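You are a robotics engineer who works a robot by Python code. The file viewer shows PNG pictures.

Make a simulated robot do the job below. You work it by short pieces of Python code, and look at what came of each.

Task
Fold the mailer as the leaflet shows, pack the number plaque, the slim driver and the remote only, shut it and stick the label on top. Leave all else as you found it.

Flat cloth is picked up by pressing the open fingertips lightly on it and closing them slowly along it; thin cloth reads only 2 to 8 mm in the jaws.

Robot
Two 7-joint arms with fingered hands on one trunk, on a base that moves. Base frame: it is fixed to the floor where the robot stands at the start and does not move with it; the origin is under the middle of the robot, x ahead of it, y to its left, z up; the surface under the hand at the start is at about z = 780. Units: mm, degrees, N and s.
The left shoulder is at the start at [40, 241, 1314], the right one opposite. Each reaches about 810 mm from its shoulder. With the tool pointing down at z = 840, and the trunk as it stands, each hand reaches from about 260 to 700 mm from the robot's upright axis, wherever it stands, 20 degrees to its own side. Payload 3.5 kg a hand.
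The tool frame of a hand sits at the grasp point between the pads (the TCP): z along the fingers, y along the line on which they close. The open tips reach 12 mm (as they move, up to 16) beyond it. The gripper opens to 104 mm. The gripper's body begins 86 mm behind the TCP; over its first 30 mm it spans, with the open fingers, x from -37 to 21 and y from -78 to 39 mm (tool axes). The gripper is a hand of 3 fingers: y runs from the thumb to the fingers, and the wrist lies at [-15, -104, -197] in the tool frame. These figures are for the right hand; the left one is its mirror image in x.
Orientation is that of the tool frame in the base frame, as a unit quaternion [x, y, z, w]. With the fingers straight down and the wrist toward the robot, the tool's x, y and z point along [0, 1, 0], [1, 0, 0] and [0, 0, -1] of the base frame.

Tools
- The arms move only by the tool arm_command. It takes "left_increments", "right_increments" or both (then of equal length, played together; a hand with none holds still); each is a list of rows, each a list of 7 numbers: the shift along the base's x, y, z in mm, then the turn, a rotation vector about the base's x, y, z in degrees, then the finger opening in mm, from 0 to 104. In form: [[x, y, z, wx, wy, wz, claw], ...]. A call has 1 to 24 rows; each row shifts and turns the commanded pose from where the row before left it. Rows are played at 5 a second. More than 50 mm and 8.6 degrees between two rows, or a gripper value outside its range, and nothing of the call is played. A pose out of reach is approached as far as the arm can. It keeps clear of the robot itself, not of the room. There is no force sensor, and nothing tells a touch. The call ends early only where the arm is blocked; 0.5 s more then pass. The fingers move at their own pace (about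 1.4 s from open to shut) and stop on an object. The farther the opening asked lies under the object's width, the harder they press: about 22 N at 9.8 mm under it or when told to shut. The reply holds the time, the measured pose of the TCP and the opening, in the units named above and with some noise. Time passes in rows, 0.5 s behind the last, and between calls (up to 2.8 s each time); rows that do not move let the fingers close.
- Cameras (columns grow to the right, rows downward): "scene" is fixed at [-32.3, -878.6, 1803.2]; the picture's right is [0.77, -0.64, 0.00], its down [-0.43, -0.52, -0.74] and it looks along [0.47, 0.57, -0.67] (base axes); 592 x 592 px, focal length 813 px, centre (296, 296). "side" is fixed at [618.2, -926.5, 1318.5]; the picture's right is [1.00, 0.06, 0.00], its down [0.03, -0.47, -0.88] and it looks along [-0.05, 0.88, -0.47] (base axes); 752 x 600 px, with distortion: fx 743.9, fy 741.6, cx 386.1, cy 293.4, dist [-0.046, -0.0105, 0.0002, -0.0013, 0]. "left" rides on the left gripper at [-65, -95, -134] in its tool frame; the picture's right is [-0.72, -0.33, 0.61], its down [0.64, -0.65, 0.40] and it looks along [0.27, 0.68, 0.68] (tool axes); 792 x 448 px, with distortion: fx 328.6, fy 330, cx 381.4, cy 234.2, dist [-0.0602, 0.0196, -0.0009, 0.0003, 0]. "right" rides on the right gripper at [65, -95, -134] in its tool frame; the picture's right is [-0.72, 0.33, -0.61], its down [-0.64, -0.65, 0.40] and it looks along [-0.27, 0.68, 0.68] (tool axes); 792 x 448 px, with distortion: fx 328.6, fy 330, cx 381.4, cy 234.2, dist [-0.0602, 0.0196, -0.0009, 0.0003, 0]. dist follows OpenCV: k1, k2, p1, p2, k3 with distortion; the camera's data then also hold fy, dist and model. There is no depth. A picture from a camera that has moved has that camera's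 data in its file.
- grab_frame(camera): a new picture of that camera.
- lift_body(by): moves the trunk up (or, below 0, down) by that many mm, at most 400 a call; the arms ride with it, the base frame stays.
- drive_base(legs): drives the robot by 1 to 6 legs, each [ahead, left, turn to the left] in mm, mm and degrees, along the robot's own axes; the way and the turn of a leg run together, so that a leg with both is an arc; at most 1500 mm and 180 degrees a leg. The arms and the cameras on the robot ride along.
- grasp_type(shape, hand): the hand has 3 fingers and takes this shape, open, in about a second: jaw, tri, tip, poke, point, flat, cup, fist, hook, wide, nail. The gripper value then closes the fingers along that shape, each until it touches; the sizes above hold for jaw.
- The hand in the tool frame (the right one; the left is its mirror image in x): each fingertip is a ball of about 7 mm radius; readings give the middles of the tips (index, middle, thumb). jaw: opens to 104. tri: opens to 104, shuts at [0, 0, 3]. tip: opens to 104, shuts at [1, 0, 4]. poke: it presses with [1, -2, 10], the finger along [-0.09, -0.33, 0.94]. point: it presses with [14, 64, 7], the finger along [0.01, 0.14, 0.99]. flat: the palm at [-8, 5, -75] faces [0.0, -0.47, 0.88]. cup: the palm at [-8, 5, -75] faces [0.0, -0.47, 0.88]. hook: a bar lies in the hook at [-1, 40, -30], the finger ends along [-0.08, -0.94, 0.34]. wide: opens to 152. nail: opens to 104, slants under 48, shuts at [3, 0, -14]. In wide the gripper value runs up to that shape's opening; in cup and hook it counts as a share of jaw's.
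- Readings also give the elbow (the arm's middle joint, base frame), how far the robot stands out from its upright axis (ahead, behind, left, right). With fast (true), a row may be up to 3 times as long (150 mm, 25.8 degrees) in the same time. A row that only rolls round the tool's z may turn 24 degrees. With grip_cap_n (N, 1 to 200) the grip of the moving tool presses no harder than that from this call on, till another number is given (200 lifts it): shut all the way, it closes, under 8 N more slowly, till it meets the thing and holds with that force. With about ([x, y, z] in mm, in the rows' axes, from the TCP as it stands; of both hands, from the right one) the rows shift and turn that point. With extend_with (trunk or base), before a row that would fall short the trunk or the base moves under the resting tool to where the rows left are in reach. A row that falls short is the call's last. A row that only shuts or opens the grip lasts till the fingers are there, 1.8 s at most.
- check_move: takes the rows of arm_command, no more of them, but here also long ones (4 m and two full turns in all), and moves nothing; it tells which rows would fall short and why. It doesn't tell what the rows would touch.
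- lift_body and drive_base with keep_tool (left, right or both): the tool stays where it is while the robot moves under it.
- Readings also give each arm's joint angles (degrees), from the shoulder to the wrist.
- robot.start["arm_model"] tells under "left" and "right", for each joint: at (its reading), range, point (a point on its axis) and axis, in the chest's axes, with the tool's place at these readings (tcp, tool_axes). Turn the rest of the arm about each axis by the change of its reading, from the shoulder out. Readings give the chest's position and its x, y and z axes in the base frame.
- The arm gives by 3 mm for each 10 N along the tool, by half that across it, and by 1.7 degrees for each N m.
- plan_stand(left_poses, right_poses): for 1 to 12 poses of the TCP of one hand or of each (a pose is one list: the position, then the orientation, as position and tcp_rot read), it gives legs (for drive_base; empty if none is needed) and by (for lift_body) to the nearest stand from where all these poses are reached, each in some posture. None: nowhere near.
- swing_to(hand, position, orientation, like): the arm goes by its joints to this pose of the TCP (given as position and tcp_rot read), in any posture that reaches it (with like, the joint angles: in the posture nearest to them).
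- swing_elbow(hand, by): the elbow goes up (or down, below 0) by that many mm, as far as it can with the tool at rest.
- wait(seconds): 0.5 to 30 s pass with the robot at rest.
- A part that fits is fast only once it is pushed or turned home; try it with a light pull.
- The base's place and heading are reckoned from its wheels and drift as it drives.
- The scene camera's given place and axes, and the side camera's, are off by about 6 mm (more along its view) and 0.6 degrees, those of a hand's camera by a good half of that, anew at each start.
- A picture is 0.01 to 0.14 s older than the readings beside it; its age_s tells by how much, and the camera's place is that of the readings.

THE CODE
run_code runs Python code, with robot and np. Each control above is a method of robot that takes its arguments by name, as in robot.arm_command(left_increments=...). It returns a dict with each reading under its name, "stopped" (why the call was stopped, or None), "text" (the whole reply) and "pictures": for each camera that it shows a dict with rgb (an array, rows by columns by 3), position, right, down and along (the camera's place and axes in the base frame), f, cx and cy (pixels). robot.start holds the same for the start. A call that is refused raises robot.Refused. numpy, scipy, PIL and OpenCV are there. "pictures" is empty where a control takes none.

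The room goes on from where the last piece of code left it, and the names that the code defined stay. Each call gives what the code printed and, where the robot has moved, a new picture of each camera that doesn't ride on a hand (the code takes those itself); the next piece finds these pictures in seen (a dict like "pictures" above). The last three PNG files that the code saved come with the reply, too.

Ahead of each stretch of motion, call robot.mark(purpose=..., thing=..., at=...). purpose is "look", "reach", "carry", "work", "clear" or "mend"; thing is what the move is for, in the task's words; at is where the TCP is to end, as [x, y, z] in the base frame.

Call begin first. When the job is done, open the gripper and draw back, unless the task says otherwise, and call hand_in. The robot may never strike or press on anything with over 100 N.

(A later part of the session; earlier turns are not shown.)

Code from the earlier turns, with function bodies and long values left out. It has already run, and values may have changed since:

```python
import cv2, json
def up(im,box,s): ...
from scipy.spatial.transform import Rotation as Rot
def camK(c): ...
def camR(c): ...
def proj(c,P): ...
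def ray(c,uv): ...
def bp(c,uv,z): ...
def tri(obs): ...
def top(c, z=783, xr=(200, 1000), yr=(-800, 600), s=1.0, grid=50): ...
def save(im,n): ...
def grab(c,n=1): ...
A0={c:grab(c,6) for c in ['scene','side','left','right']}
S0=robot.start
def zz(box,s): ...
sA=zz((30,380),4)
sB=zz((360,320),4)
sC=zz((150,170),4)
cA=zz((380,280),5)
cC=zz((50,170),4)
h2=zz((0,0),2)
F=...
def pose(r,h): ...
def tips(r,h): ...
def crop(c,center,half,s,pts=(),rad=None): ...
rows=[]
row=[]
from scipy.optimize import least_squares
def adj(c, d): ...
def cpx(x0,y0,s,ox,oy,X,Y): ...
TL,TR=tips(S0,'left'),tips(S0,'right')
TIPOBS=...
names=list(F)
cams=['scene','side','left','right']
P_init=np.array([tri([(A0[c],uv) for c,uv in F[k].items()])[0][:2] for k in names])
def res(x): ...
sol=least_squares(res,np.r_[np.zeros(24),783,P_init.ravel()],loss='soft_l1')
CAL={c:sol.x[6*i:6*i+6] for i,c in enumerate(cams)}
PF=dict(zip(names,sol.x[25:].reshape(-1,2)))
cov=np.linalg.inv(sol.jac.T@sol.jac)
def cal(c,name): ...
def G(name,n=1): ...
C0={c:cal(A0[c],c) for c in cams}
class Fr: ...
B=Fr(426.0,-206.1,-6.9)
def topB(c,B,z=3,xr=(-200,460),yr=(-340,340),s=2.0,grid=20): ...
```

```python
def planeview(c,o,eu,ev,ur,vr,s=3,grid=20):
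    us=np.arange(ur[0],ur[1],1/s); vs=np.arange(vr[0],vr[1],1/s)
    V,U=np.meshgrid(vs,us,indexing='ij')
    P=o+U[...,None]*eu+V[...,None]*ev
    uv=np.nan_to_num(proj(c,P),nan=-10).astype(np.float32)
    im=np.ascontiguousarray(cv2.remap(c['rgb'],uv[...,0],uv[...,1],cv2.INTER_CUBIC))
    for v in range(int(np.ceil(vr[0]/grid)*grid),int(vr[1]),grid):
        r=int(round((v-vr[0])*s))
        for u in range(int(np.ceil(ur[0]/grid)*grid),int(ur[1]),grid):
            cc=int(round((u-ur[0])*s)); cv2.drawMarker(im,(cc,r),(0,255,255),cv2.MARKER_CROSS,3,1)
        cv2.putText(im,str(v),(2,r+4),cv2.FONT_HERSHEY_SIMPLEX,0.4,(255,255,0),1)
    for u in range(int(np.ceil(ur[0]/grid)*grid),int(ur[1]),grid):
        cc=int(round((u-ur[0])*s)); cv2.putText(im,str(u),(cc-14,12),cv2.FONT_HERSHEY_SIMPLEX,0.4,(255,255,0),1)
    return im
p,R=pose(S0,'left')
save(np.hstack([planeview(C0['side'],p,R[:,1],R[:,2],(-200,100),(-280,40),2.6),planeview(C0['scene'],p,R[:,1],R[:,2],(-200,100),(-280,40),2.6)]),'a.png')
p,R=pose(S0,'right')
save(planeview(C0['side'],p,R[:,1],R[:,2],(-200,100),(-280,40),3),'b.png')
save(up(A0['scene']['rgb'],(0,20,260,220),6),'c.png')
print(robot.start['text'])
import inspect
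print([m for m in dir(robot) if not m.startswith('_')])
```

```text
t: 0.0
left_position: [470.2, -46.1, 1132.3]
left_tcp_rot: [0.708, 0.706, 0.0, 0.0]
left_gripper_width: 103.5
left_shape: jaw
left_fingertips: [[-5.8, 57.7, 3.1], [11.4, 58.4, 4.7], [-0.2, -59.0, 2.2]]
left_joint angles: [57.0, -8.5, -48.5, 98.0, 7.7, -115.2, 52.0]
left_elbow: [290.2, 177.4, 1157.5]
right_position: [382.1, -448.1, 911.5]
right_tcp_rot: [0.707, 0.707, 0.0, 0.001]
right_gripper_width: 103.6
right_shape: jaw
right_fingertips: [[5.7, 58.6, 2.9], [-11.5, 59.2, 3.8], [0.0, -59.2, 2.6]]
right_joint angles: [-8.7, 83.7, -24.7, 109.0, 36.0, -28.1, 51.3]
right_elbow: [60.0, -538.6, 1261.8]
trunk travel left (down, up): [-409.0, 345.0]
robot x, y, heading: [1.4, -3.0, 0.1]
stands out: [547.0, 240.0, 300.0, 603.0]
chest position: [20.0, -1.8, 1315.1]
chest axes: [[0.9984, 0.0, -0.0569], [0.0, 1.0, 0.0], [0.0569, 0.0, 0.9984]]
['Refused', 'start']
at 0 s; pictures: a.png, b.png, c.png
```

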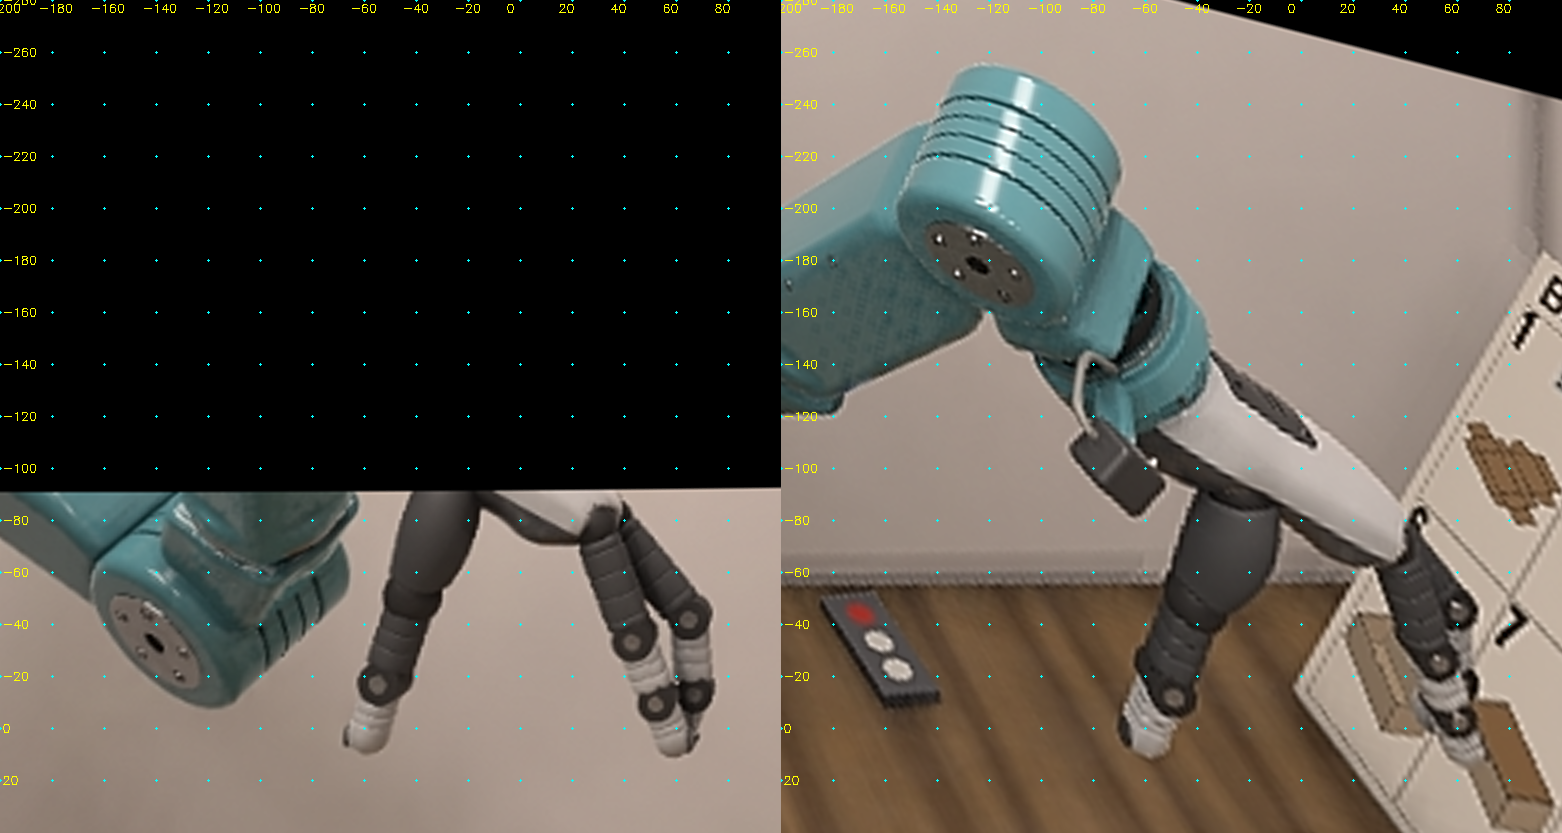

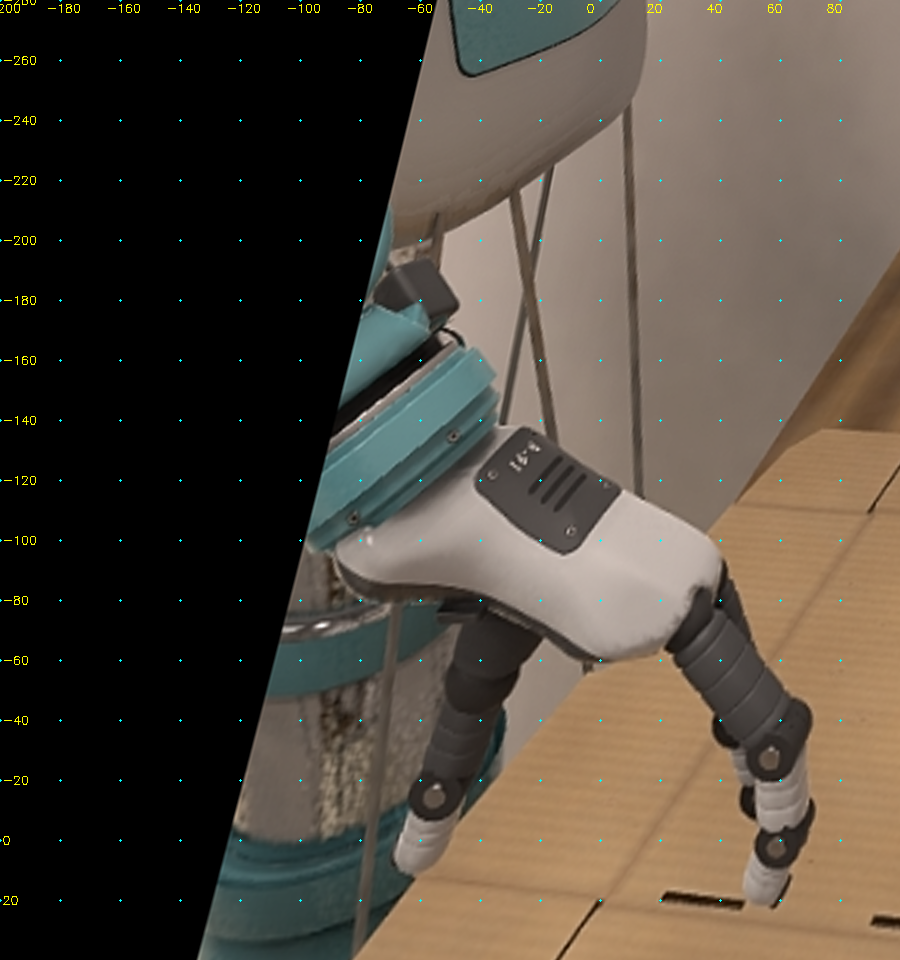

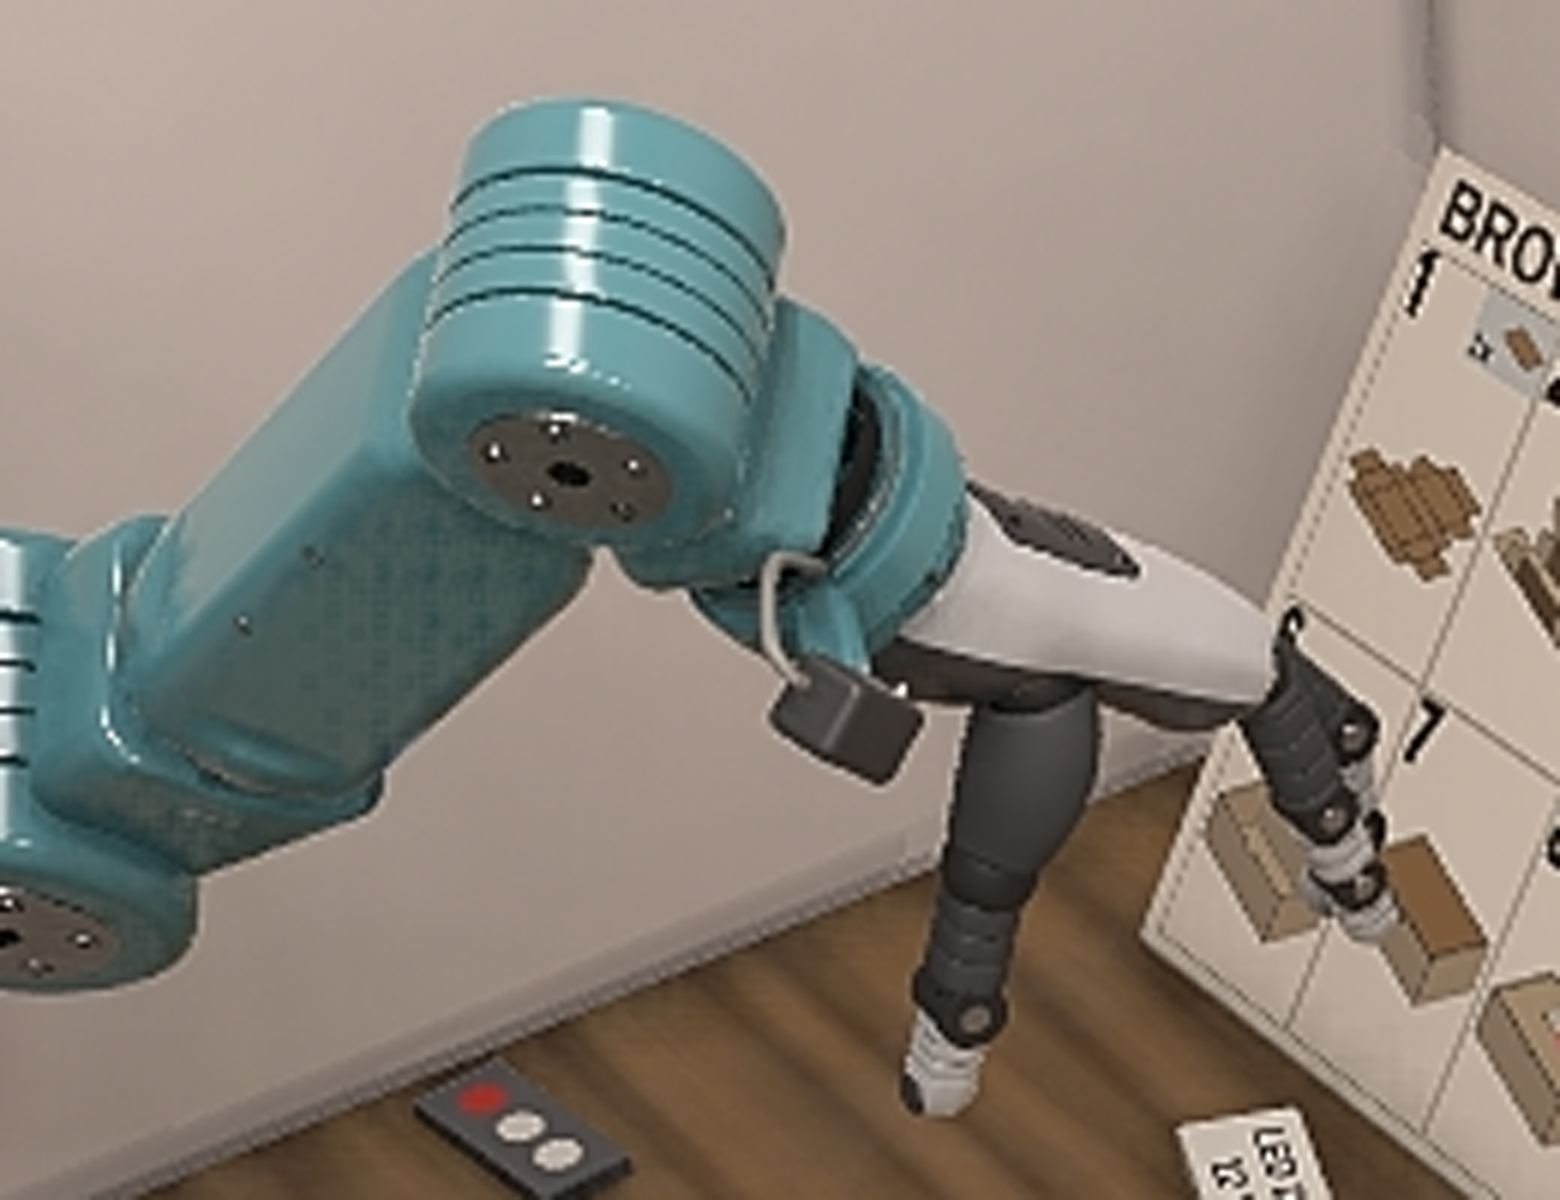

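```python
AM=robot.start['arm_model']
def rv(a,th):
    K=np.array([[0,-a[2],a[1]],[a[2],0,-a[0]],[-a[1],a[0],0]]); return np.eye(3)+np.sin(th)*K+(1-np.cos(th))*K@K
ARM={}
for h in AM:
    m=AM[h]; ax=np.array(m['axis']); ax/=np.linalg.norm(ax,axis=1)[:,None]
    ARM[h]=dict(at=np.array(m['at']),rng=np.array(m['range']),pt=np.array(m['point']),ax=ax,tcp=np.array(m['tcp']),R=np.array(m['tool_axes']).T)
def chest(r): return np.array(r['chest position'],float),np.array(r['chest axes'],float).T
def fk(h,q,ch):
    m=ARM[h]; R=ch[1].copy(); t=ch[0].copy(); pts=[];axs=[]
    for i in range(7):
        pts.append(R@m['pt'][i]+t); axs.append(R@m['ax'][i])
        Ri=rv(m['ax'][i],np.radians(q[i]-m['at'][i])); ti=m['pt'][i]-Ri@m['pt'][i]
        t=R@ti+t; R=R@Ri
    return R@m['tcp']+t,R@m['R'],np.array(pts),np.array(axs)
for h in ['left','right']:
    p,R,pts,axs=fk(h,S0[h+'_joint angles'],chest(S0)); print(h,p.round(1),pose(S0,h)[0],pts[3].round(1),S0[h+'_elbow'],(R.T@(pts[5]-p)).round(1),(R.T@axs[6]).round(3))
def ik(h,p,R,ch,q0,it=60):
    m=ARM[h]; q=np.array(q0,float); mid=m['rng'].mean(1); half=(m['rng'][:,1]-m['rng'][:,0])/2
    for k in range(it):
        pp,RR,pts,axs=fk(h,q,ch)
        e=np.r_[p-pp,200*Rot.from_matrix(R@RR.T).as_rotvec()]
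        J=np.vstack([np.cross(axs,pp-pts).T,200*axs.T])
        Ji=J.T@np.linalg.inv(J@J.T+100*np.eye(6))
        g=-((q-mid)/half)**5*0.15
        dq=Ji@e+(np.eye(7)-Ji@J)@g*(k<it-10)
        dq=np.degrees(dq); dq*=min(1,15/np.abs(dq).max())
        q=np.clip(q+dq,m['rng'][:,0],m['rng'][:,1])
    return q,np.linalg.norm(e)
def ori(h,yaw=0,pitch=0,roll=0):
    # fingers down; yaw: heading of tool y; pitch>0: fingers lean toward tool y; roll>0: fingers lean to the hand's left
    R0=np.array([[0,1,0],[1,0,0],[0,0,-1.]]).T
    return (Rot.from_euler('z',yaw,degrees=True)*Rot.from_euler('x',roll,degrees=True)*Rot.from_euler('y',-pitch,degrees=True)).as_matrix()@R0
def pq(p,R): return [float(v) for v in np.r_[p,Rot.from_matrix(R).as_quat()]]
Bw=B.w
print(robot.plan_stand(right_poses=[pq(Bw([280,-205,10]),ori('right',83))])['text'])
print(robot.plan_stand(right_poses=[pq(Bw([280,-205,10]),ori('right',83)),pq(Bw([-170,-100,0]),ori('right',0,40)),pq(Bw([0,-310,10]),ori('right',83,20))],left_poses=[pq(Bw([0,310,10]),ori('left',-97,20)),pq(Bw([0,0,10]),ori('left',-97,0))])['text'])
print(robot.plan_stand(right_poses=[pq([800,-520,880],ori('right',0,45))])['text'])
print(robot.plan_stand(left_poses=[pq([510,440,790],ori('left',0,0)),pq([690,250,790],ori('left',-20,0))])['text'])
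```

```text
left [ 470.2  -47.8 1131.4] [ 470.2  -46.1 1132.3] [ 289.2  172.9 1154.7] [290.2, 177.4, 1157.5] [  15.1 -104.5 -197.3] [ 0.    -0.602 -0.799]
right [ 381.  -450.3  912. ] [ 382.1 -448.1  911.5] [  56.1 -540.8 1264.5] [60.0, -538.6, 1261.8] [ -15.1 -104.5 -197.3] [0.    0.602 0.799]
legs: [[150.0, -150.0, 0.0], [0.0, 0.0, 15.0]]
by: -200.0
legs: [[150.0, -75.0, 0.0], [0.0, 0.0, 15.0]]
by: -200.0
legs: [[150.0, -75.0, 0.0]]
by: -200.0
legs: []
by: -300.0
at 0 s; pictures: scene, side
```

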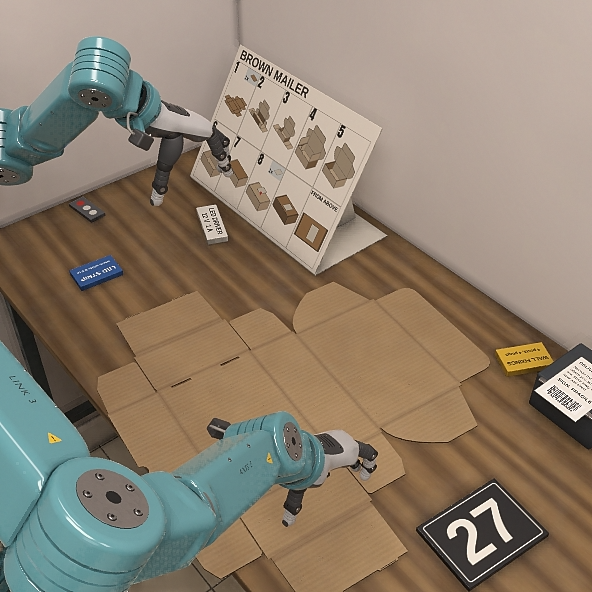

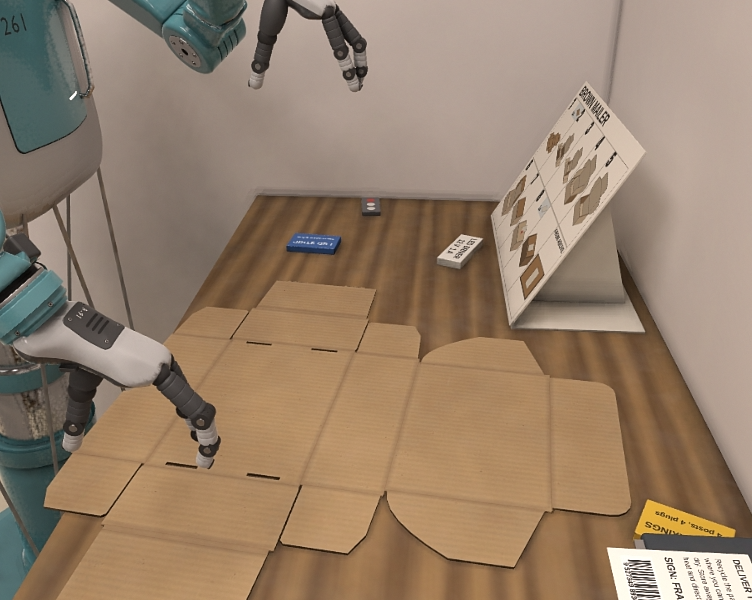

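```python
save(planeview(C0['side'],np.array([0,0,0.]),np.array([1.,0,0]),np.array([0,0,-1.]),(-100,500),(-1350,-100),1.0,50),'a.png')
def pp(p): return np.round(p,1).tolist()
obs={'remote_near_L':[('side',sC(849,168)),('scene',cC(168,197))],'remote_near_R':[('side',sC(922,168)),('scene',cC(220,173))],
'remote_far_L':[('side',sC(847,110)),('scene',cC(77,133))],'remote_far_R':[('side',sC(917,111)),('scene',cC(132,106))],
'drv_nL':[('side',sC(1148,352)),('scene',cC(629,279))],'drv_nR':[('side',sC(1244,370)),('scene',cC(712,265))],
'drv_fL':[('side',sC(1247,256)),('scene',cC(585,151))],'drv_fR':[('side',sC(1334,272)),('scene',cC(665,138))],
'lab_fl':[('side',sB(987,909)),('scene',cA(771,553)),('right',zz((270,50),4)(748,268))],
'lab_bl':[('side',sB(1553,937)),('scene',cA(1006,384)),('right',zz((270,50),4)(794,166))],
'lab_fr':[('scene',cA(978,710)),('right',zz((270,50),4)(872,405))],
'plq_fl':[('scene',cA(183,1240)),('right',zz((270,50),4)(460,913))],
'leaf_tr':[('scene',(180+1013/5-.4,30+490/5-.4)),('side',(646,152)),('left',h2(637,246))],
}
for k,o in obs.items():
    p,e=tri([(C0[c],uv) for c,uv in o]); print(k,pp(p),e)
for uv in [(183,1240),(572,993),(845,1265),(450,1530)]: print(pp(bp(C0['scene'],cA(*uv),788)))
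for uv in [(183,1256),(845,1281),(447,1556)]: print(pp(bp(C0['scene'],cA(*uv),780)))
print('edge',[pp(bp(C0['side'],uv,780)) for uv in [sA(135,530),sA(0,758),sC(430,100),sC(100,650)]],[pp(bp(C0['scene'],uv,780)) for uv in [cC(0,712),cC(225,985)]])
```

```text
remote_near_L [494.6, 402.3, 791.0] [array([ 0.1, -0.2]), array([-0.1,  0.2])]
remote_near_R [528.4, 409.3, 788.0] [array([-0.3,  0.4]), array([ 0.1, -0.5])]
remote_far_L [485.9, 483.2, 789.7] [array([-0.1,  0.1]), array([ 0. , -0.1])]
remote_far_R [520.9, 489.3, 787.9] [array([-0.1,  0.1]), array([ 0. , -0.1])]
drv_nL [637.9, 198.5, 793.2] [array([ 0.1, -0.1]), array([-0. ,  0.1])]
drv_nR [677.0, 182.5, 793.2] [array([-0.1,  0.2]), array([ 0. , -0.2])]
drv_fL [681.4, 300.5, 793.5] [array([-0.2,  0.3]), array([ 0.1, -0.3])]
drv_fR [719.1, 282.1, 795.0] [array([-0.2,  0.3]), array([ 0.1, -0.3])]
lab_fl [774.6, -485.1, 856.4] [array([-0.2,  0.2]), array([0.2, 0.5]), array([ 0. , -0.7])]
lab_bl [889.5, -487.3, 856.5] [array([-0., -0.]), array([0.1, 0.4]), array([ 0. , -0.4])]
lab_fr [776.3, -560.2, 854.9] [array([-0.1, -0.6]), array([-0.1,  0.6])]
plq_fl [500.1, -513.4, 790.0] [array([-0.,  0.]), array([ 0., -0.])]
leaf_tr [893.1, -5.8, 1044.9] [array([-0.1,  0.6]), array([ 0.3, -0.3]), array([-0.3, -0.1])]
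[501.2, -512.7, 788.0]
[650.2, -527.4, 788.0]
[639.8, -635.5, 788.0]
[493.9, -618.7, 788.0]
[501.7, -513.4, 780.0]
[640.9, -636.7, 780.0]
[491.8, -621.1, 780.0]
edge [[266.6, -401.8, 780.0], [267.1, -475.0, 780.0], [266.7, 509.2, 780.0], [269.4, -48.4, 780.0]] [[264.8, 137.5, 780.0], [265.0, -55.7, 780.0]]
at 0 s; pictures: a.png
```

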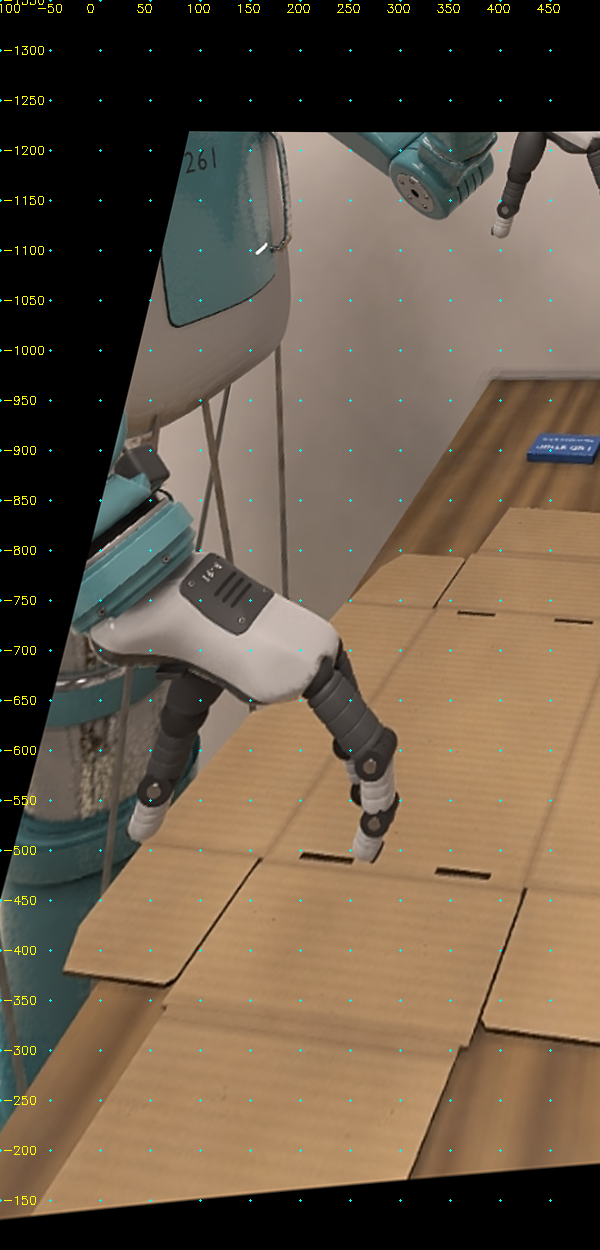

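```python
def oB(h,yaw=0,pitch=0,roll=0): return ori(h,yaw+B.yaw,pitch,roll)
keys=[('left',[10,30,13],(-45,0)),('right',[-145,-115,0],(20,45)),('right',[-40,-115,70],(20,10)),('right',[125,-205,10],(90,15)),('right',[280,-195,10],(90,15)),('right',[280,-195,10],(60,15)),
('right',[0,-310,10],(90,15)),('left',[0,310,10],(-90,15)),('right',[0,-131,40],(90,0)),('left',[0,131,40],(-90,0)),('right',[0,-60,100],(90,0)),('left',[0,60,100],(-90,0)),
('right',[140,-100,150],(90,45)),('right',[100,0,300],(0,20)),('right',[-86,0,70],(0,0)),('left',[-86,0,70],(-45,0))]
q0={'left':[20,50,-30,100,20,-60,50],'right':[20,50,-30,100,20,-60,50]}
print(np.round(ik('left',*pose(S0,'left'),chest(S0),S0['left_joint angles'])[0]))
for dx,dy,dz in [(0,-170,-100),(0,-170,-150),(0,-170,-200)]:
    ch=(chest(S0)[0]+[dx,dy,dz],chest(S0)[1]); print(dx,dy,dz)
    for h,p,o in keys:
        best=None
        for s in [S0[h+'_joint angles'],q0[h]]:
            q,e=ik(h,B.w(p),oB(h,*o),ch,s)
            if best is None or e<best[1]-.5: best=(q,e)
        print('  ',h,p,o,np.round(best[0]).astype(int),round(best[1],1),pp(fk(h,best[0],ch)[2][3]))
```

```text
[ 91.   7. -85.  98.  52. -95.  88.]
0 -170 -100
   left [10, 30, 13] (-45, 0) [ 40  19 -62  93  36 -58   8] 0.0 [226.9, 143.6, 987.6]
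   right [-145, -115, 0] (20, 45) [-20  40 -56 112 -98 -51 113] 0.0 [-43.1, -586.8, 980.6]
   right [-40, -115, 70] (20, 10) [ 10  39 -44 134   0 -73  46] 0.0 [87.6, -588.2, 971.9]
   right [125, -205, 10] (90, 15) [  52   27  -37   33   99  -79 -101] 0.0 [261.8, -533.5, 1046.9]
   right [280, -195, 10] (90, 15) [  69   13  -43    2   98  -75 -113] 107.3 [321.2, -461.8, 1112.7]
   right [280, -195, 10] (60, 15) [ 60  17 -37  19  97 -53 -87] 57.1 [296.7, -485.5, 1070.5]
   right [0, -310, 10] (90, 15) [ 19  52 -24  73 109 -76 -97] 0.0 [118.3, -643.3, 1034.2]
   left [0, 310, 10] (-90, 15) [  46   35  -40   46  102  -87 -106] 0.0 [230.9, 224.9, 1038.1]
   right [0, -131, 40] (90, 0) [ 40  45 -54  99  82 -62 -48] 0.0 [190.3, -610.1, 1040.5]
   left [0, 131, 40] (-90, 0) [ 49  29 -58  83  83 -70 -60] 0.0 [246.5, 194.7, 1031.6]
   right [0, -60, 100] (90, 0) [ 50  38 -58 103  77 -67 -33] 0.0 [234.4, -578.0, 1051.0]
   left [0, 60, 100] (-90, 0) [ 56  23 -62  88  81 -72 -46] 0.0 [276.8, 164.7, 1051.2]
   right [140, -100, 150] (90, 45) [ 50  20 -19  43 110 -85 -93] 0.0 [266.8, -509.0, 1037.8]
   right [100, 0, 300] (0, 20) [  71   15  -63  111   14 -108   69] 0.0 [320.2, -463.7, 1110.7]
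   right [-86, 0, 70] (0, 0) [   6   -2  -48  121  -29 -100   44] 0.0 [71.6, -382.4, 914.1]
   left [-86, 0, 70] (-45, 0) [ 39  22 -68 119  27 -74  27] 0.0 [215.8, 158.8, 984.3]
0 -170 -150
   left [10, 30, 13] (-45, 0) [ 44  20 -62 100  39 -65  12] 0.0 [242.0, 150.7, 953.6]
   right [-145, -115, 0] (20, 45) [-24  43 -53 124 -92 -50 103] 0.0 [-53.0, -600.1, 945.1]
   right [-40, -115, 70] (20, 10) [ 18  42 -45 141   7 -82  49] 0.0 [120.5, -597.4, 938.0]
   right [125, -205, 10] (90, 15) [ 50  34 -38  49 101 -79 -90] 0.0 [246.8, -564.1, 1002.8]
   right [280, -195, 10] (90, 15) [  74   14  -42    2   97  -79 -110] 91.6 [327.4, -466.5, 1085.0]
   right [280, -195, 10] (60, 15) [ 71  13 -34   2  95 -58 -93] 35.4 [324.2, -466.9, 1074.2]
   right [0, -310, 10] (90, 15) [ 18  57 -21  81 112 -77 -89] 0.0 [110.3, -660.5, 1005.0]
   left [0, 310, 10] (-90, 15) [ 46  40 -40  58 106 -88 -96] 0.0 [220.7, 249.6, 1001.5]
   right [0, -131, 40] (90, 0) [ 44  48 -52 104  84 -66 -43] 0.0 [196.9, -619.8, 1008.7]
   left [0, 131, 40] (-90, 0) [ 53  32 -57  89  86 -74 -54] 0.0 [255.7, 206.2, 1001.7]
   right [0, -60, 100] (90, 0) [ 56  39 -58 107  81 -70 -28] 0.0 [247.3, -584.2, 1025.1]
   left [0, 60, 100] (-90, 0) [ 62  25 -62  92  85 -75 -40] 0.0 [289.8, 171.1, 1026.6]
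   right [140, -100, 150] (90, 45) [ 50  24 -19  54 111 -84 -83] 0.0 [262.6, -523.8, 991.3]
   right [100, 0, 300] (0, 20) [  92   19  -76  110   35 -103   83] 0.0 [334.2, -484.7, 1165.7]
   right [-86, 0, 70] (0, 0) [   7   -8  -46  127  -33 -107   34] 0.0 [78.0, -347.9, 870.3]
   left [-86, 0, 70] (-45, 0) [ 48  23 -70 124  33 -79  33] 0.0 [250.1, 161.0, 966.3]
0 -170 -200
   left [10, 30, 13] (-45, 0) [ 51  22 -62 105  43 -71  16] 0.0 [262.0, 156.5, 927.5]
   right [-145, -115, 0] (20, 45) [-23  47 -55 136 -84 -53  92] 0.0 [-43.3, -617.3, 906.9]
   right [-40, -115, 70] (20, 10) [ 33  46 -51 144  16 -90  56] 13.0 [168.4, -612.1, 925.9]
   right [125, -205, 10] (90, 15) [ 52  38 -39  59 103 -80 -81] 0.0 [242.6, -583.5, 967.5]
   right [280, -195, 10] (90, 15) [  78   15  -42    2   95  -82 -106] 79.3 [332.1, -470.4, 1058.2]
   right [280, -195, 10] (60, 15) [ 76  14 -33   2  92 -62 -88] 19.9 [330.0, -472.1, 1049.6]
   right [0, -310, 10] (90, 15) [ 19  62 -18  88 114 -78 -83] 0.0 [106.4, -673.4, 975.3]
   left [0, 310, 10] (-90, 15) [ 49  44 -40  66 109 -89 -89] 0.0 [217.4, 266.8, 968.9]
   right [0, -131, 40] (90, 0) [ 49  49 -51 108  87 -70 -38] 0.0 [206.2, -626.8, 979.1]
   left [0, 131, 40] (-90, 0) [ 59  33 -58  93  89 -77 -49] 0.0 [266.7, 214.4, 975.6]
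   right [0, -60, 100] (90, 0) [ 63  40 -58 109  86 -73 -24] 0.0 [260.5, -588.0, 1003.0]
   left [0, 60, 100] (-90, 0) [ 68  25 -62  94  90 -77 -36] 0.0 [302.4, 174.9, 1006.0]
   right [140, -100, 150] (90, 45) [ 52  26 -19  60 112 -83 -75] 0.0 [265.7, -533.7, 952.3]
   right [100, 0, 300] (0, 20) [108  20 -84 107  49 -98  88] 0.0 [322.9, -488.2, 1191.4]
   right [-86, 0, 70] (0, 0) [   8  -18  -43  130  -41 -112   23] 0.0 [82.8, -300.3, 835.7]
   left [-86, 0, 70] (-45, 0) [ 60  23 -73 127  42 -82  41] 0.0 [286.3, 163.4, 965.2]
at 0 s; pictures: none, as the robot has not moved
```

```python
ST=dict(S0)
def upd(r,show=True):
    for k,v in r.items():
        if k not in('pictures',): ST[k]=v
    if r.get('stopped'): print('STOPPED:',r['stopped'])
    return r
robot.mark(purpose='reach',thing='mailer',at=[440,-180,1000])
r=upd(robot.drive_base(legs=[[0,-170,0]],keep_tool='right')); print(r['text'])
r=upd(robot.lift_body(by=-130,keep_tool='right')); print(r['text'])
A1={c:G(c,3) for c in cams}
save(topB(A1['left'],B,xr=(-200,460),yr=(-340,340),s=2),'a.png')
save(topB(A1['right'],B,xr=(-120,200),yr=(-340,-60),s=4),'b.png')
```

```text
t: 6.2
left_position: [472.1, -212.1, 1131.1]
left_tcp_rot: [0.706, 0.709, 0.0, 0.0]
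left_gripper_width: 103.5
left_shape: jaw
left_fingertips: [[-5.8, 57.7, 3.1], [11.4, 58.4, 4.7], [-0.2, -59.0, 2.2]]
left_joint angles: [57.0, -8.5, -48.5, 98.0, 7.7, -115.2, 52.0]
left_elbow: [289.9, 6.2, 1153.5]
right_position: [382.3, -443.0, 911.9]
right_tcp_rot: [0.706, 0.709, 0.0, 0.0]
right_gripper_width: 103.6
right_shape: jaw
right_fingertips: [[5.7, 58.6, 2.9], [-11.5, 59.2, 3.8], [0.0, -59.2, 2.6]]
right_joint angles: [4.6, 55.3, -31.8, 125.5, 16.7, -65.2, 52.7]
right_elbow: [72.9, -646.9, 1131.2]
trunk travel left (down, up): [-409.0, 345.0]
robot x, y, heading: [-1.2, -166.9, 0.1]
stands out: [547.0, 240.0, 301.0, 556.0]
chest position: [20.0, -166.5, 1315.2]
chest axes: [[0.9984, 0.0038, -0.0569], [-0.0039, 1.0, -0.0004], [0.0569, 0.0006, 0.9984]]
t: 8.5
left_position: [472.2, -212.1, 1028.8]
left_tcp_rot: [0.706, 0.709, 0.0, 0.0]
left_gripper_width: 103.5
left_shape: jaw
left_fingertips: [[-5.8, 57.7, 3.1], [11.4, 58.4, 4.7], [-0.2, -59.0, 2.2]]
left_joint angles: [69.1, -1.2, -60.2, 102.7, 23.4, -114.9, 68.1]
left_elbow: [333.9, 43.8, 1086.2]
right_position: [382.4, -443.0, 912.3]
right_tcp_rot: [0.706, 0.709, 0.0, 0.0]
right_gripper_width: 103.6
right_shape: jaw
right_fingertips: [[5.7, 58.6, 2.9], [-11.5, 59.2, 3.8], [0.0, -59.2, 2.6]]
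right_joint angles: [11.1, 64.0, -22.5, 142.1, 30.0, -78.8, 55.9]
right_elbow: [103.4, -672.0, 1075.9]
right hand out of reach, approached as far as the arm can: row 1
trunk travel left (down, up): [-307.0, 447.0]
robot x, y, heading: [-1.2, -166.8, 0.1]
stands out: [547.0, 240.0, 303.0, 581.0]
chest position: [42.6, -167.1, 1216.6]
chest axes: [[0.9928, 0.0038, -0.1194], [-0.0038, 1.0, 0.0], [0.1194, 0.0005, 0.9928]]
at 8 s; pictures: scene, side, a.png, b.png
```

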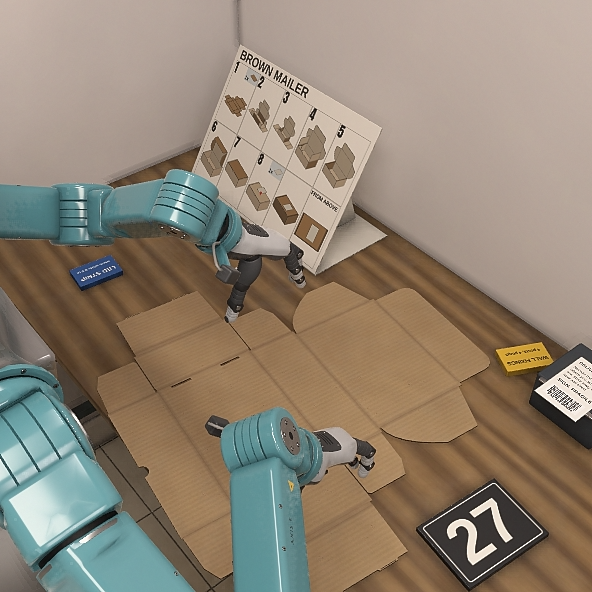

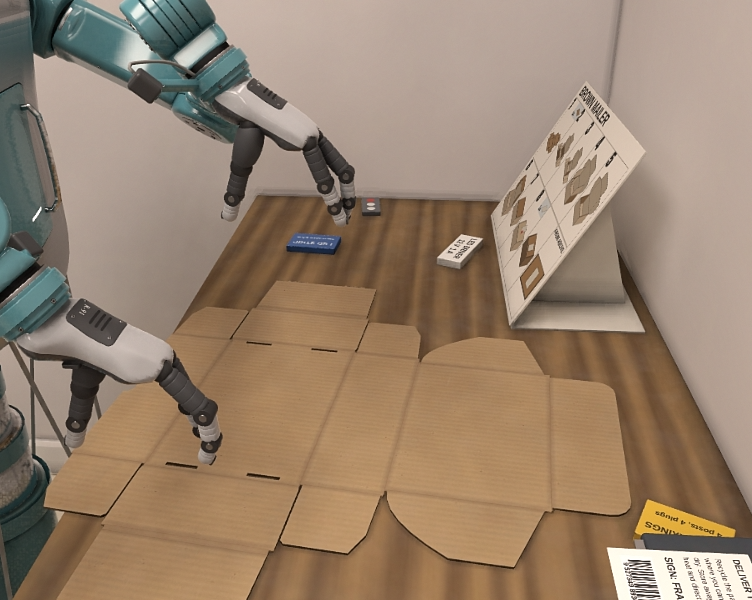

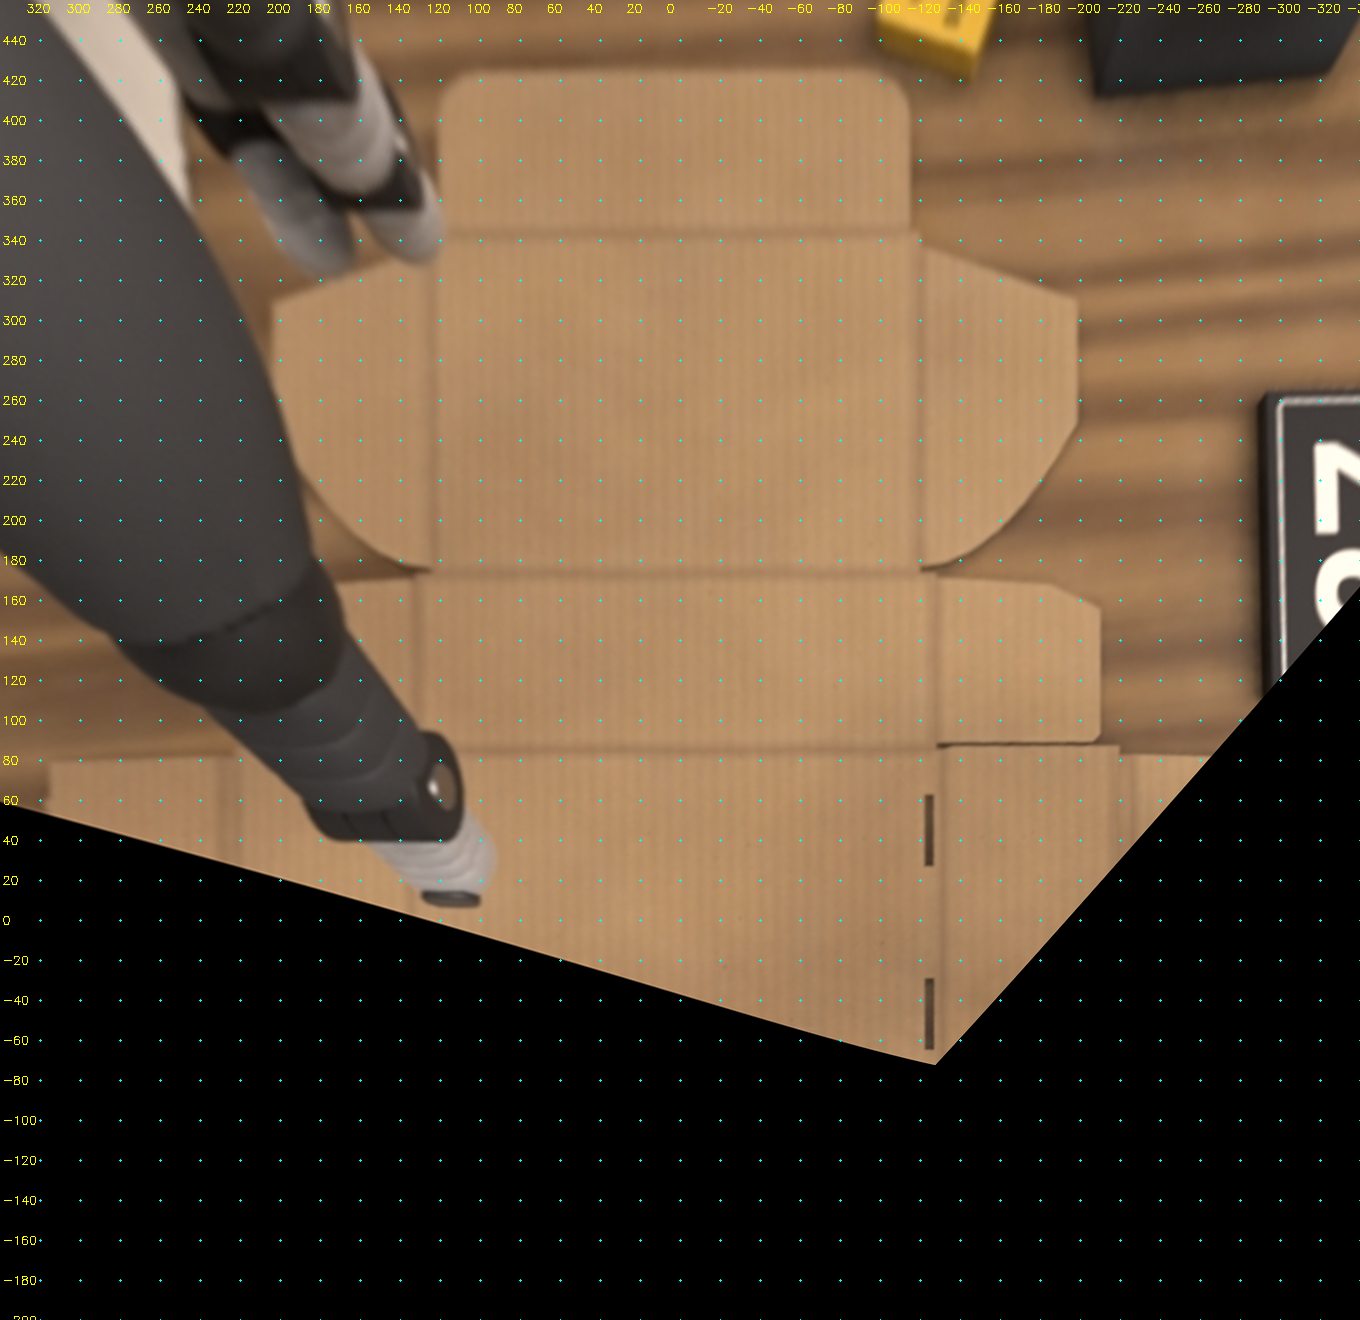

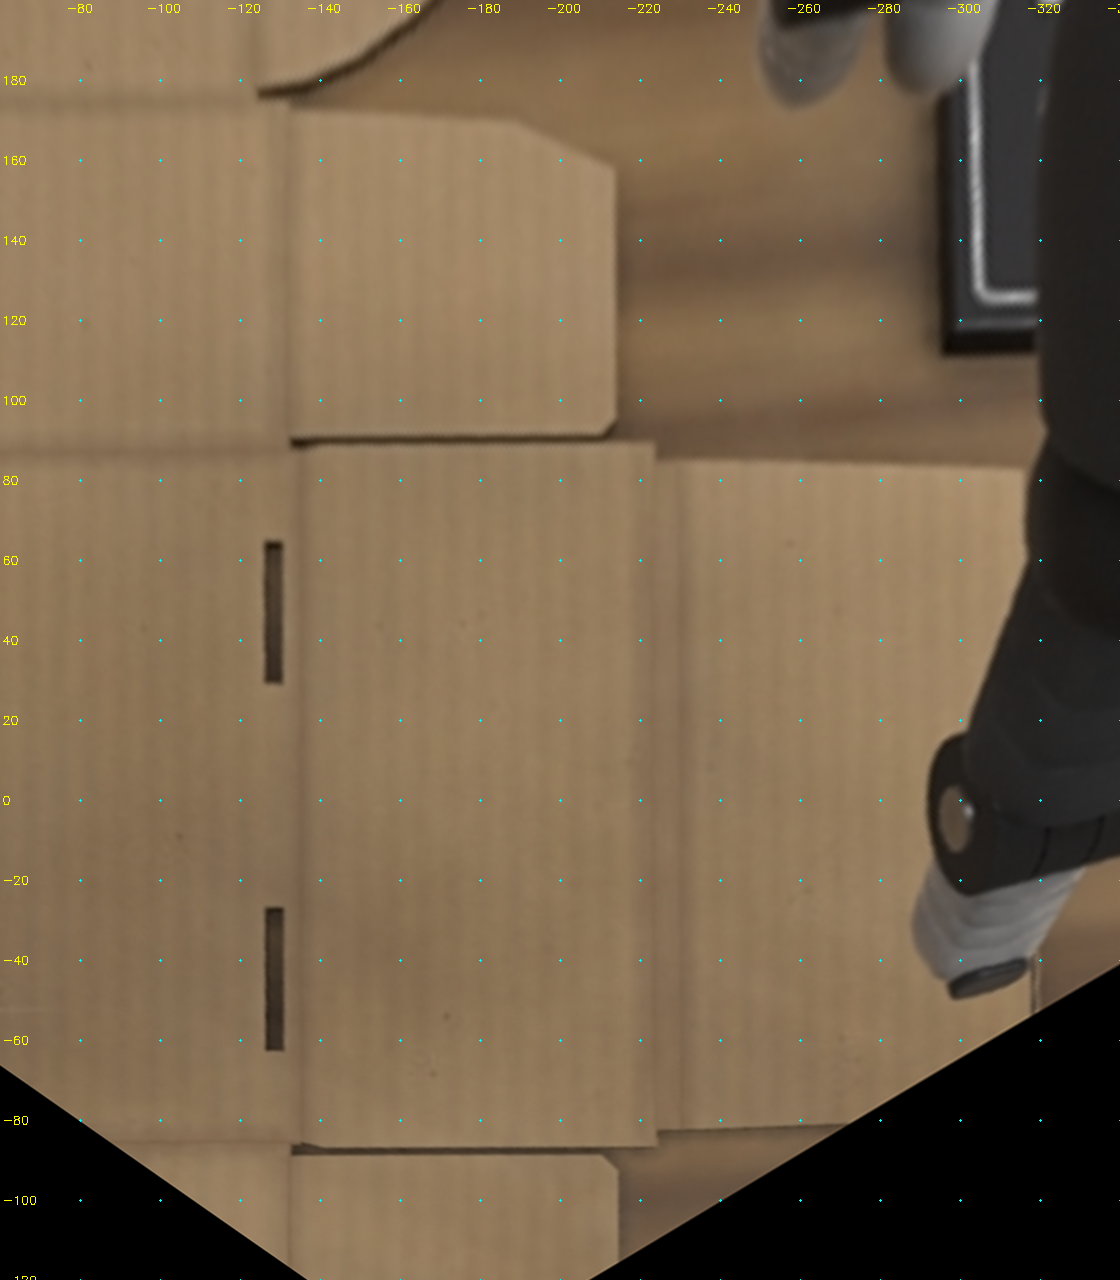

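```python
from scipy.interpolate import PchipInterpolator
from matplotlib.path import Path as MPath
```

```text
Traceback (most recent call last):
  File "code14", line 3, in <module>
    from matplotlib.path import Path as MPath
ModuleNotFoundError: No module named 'matplotlib'
at 8 s; pictures: none, as the robot has not moved
```

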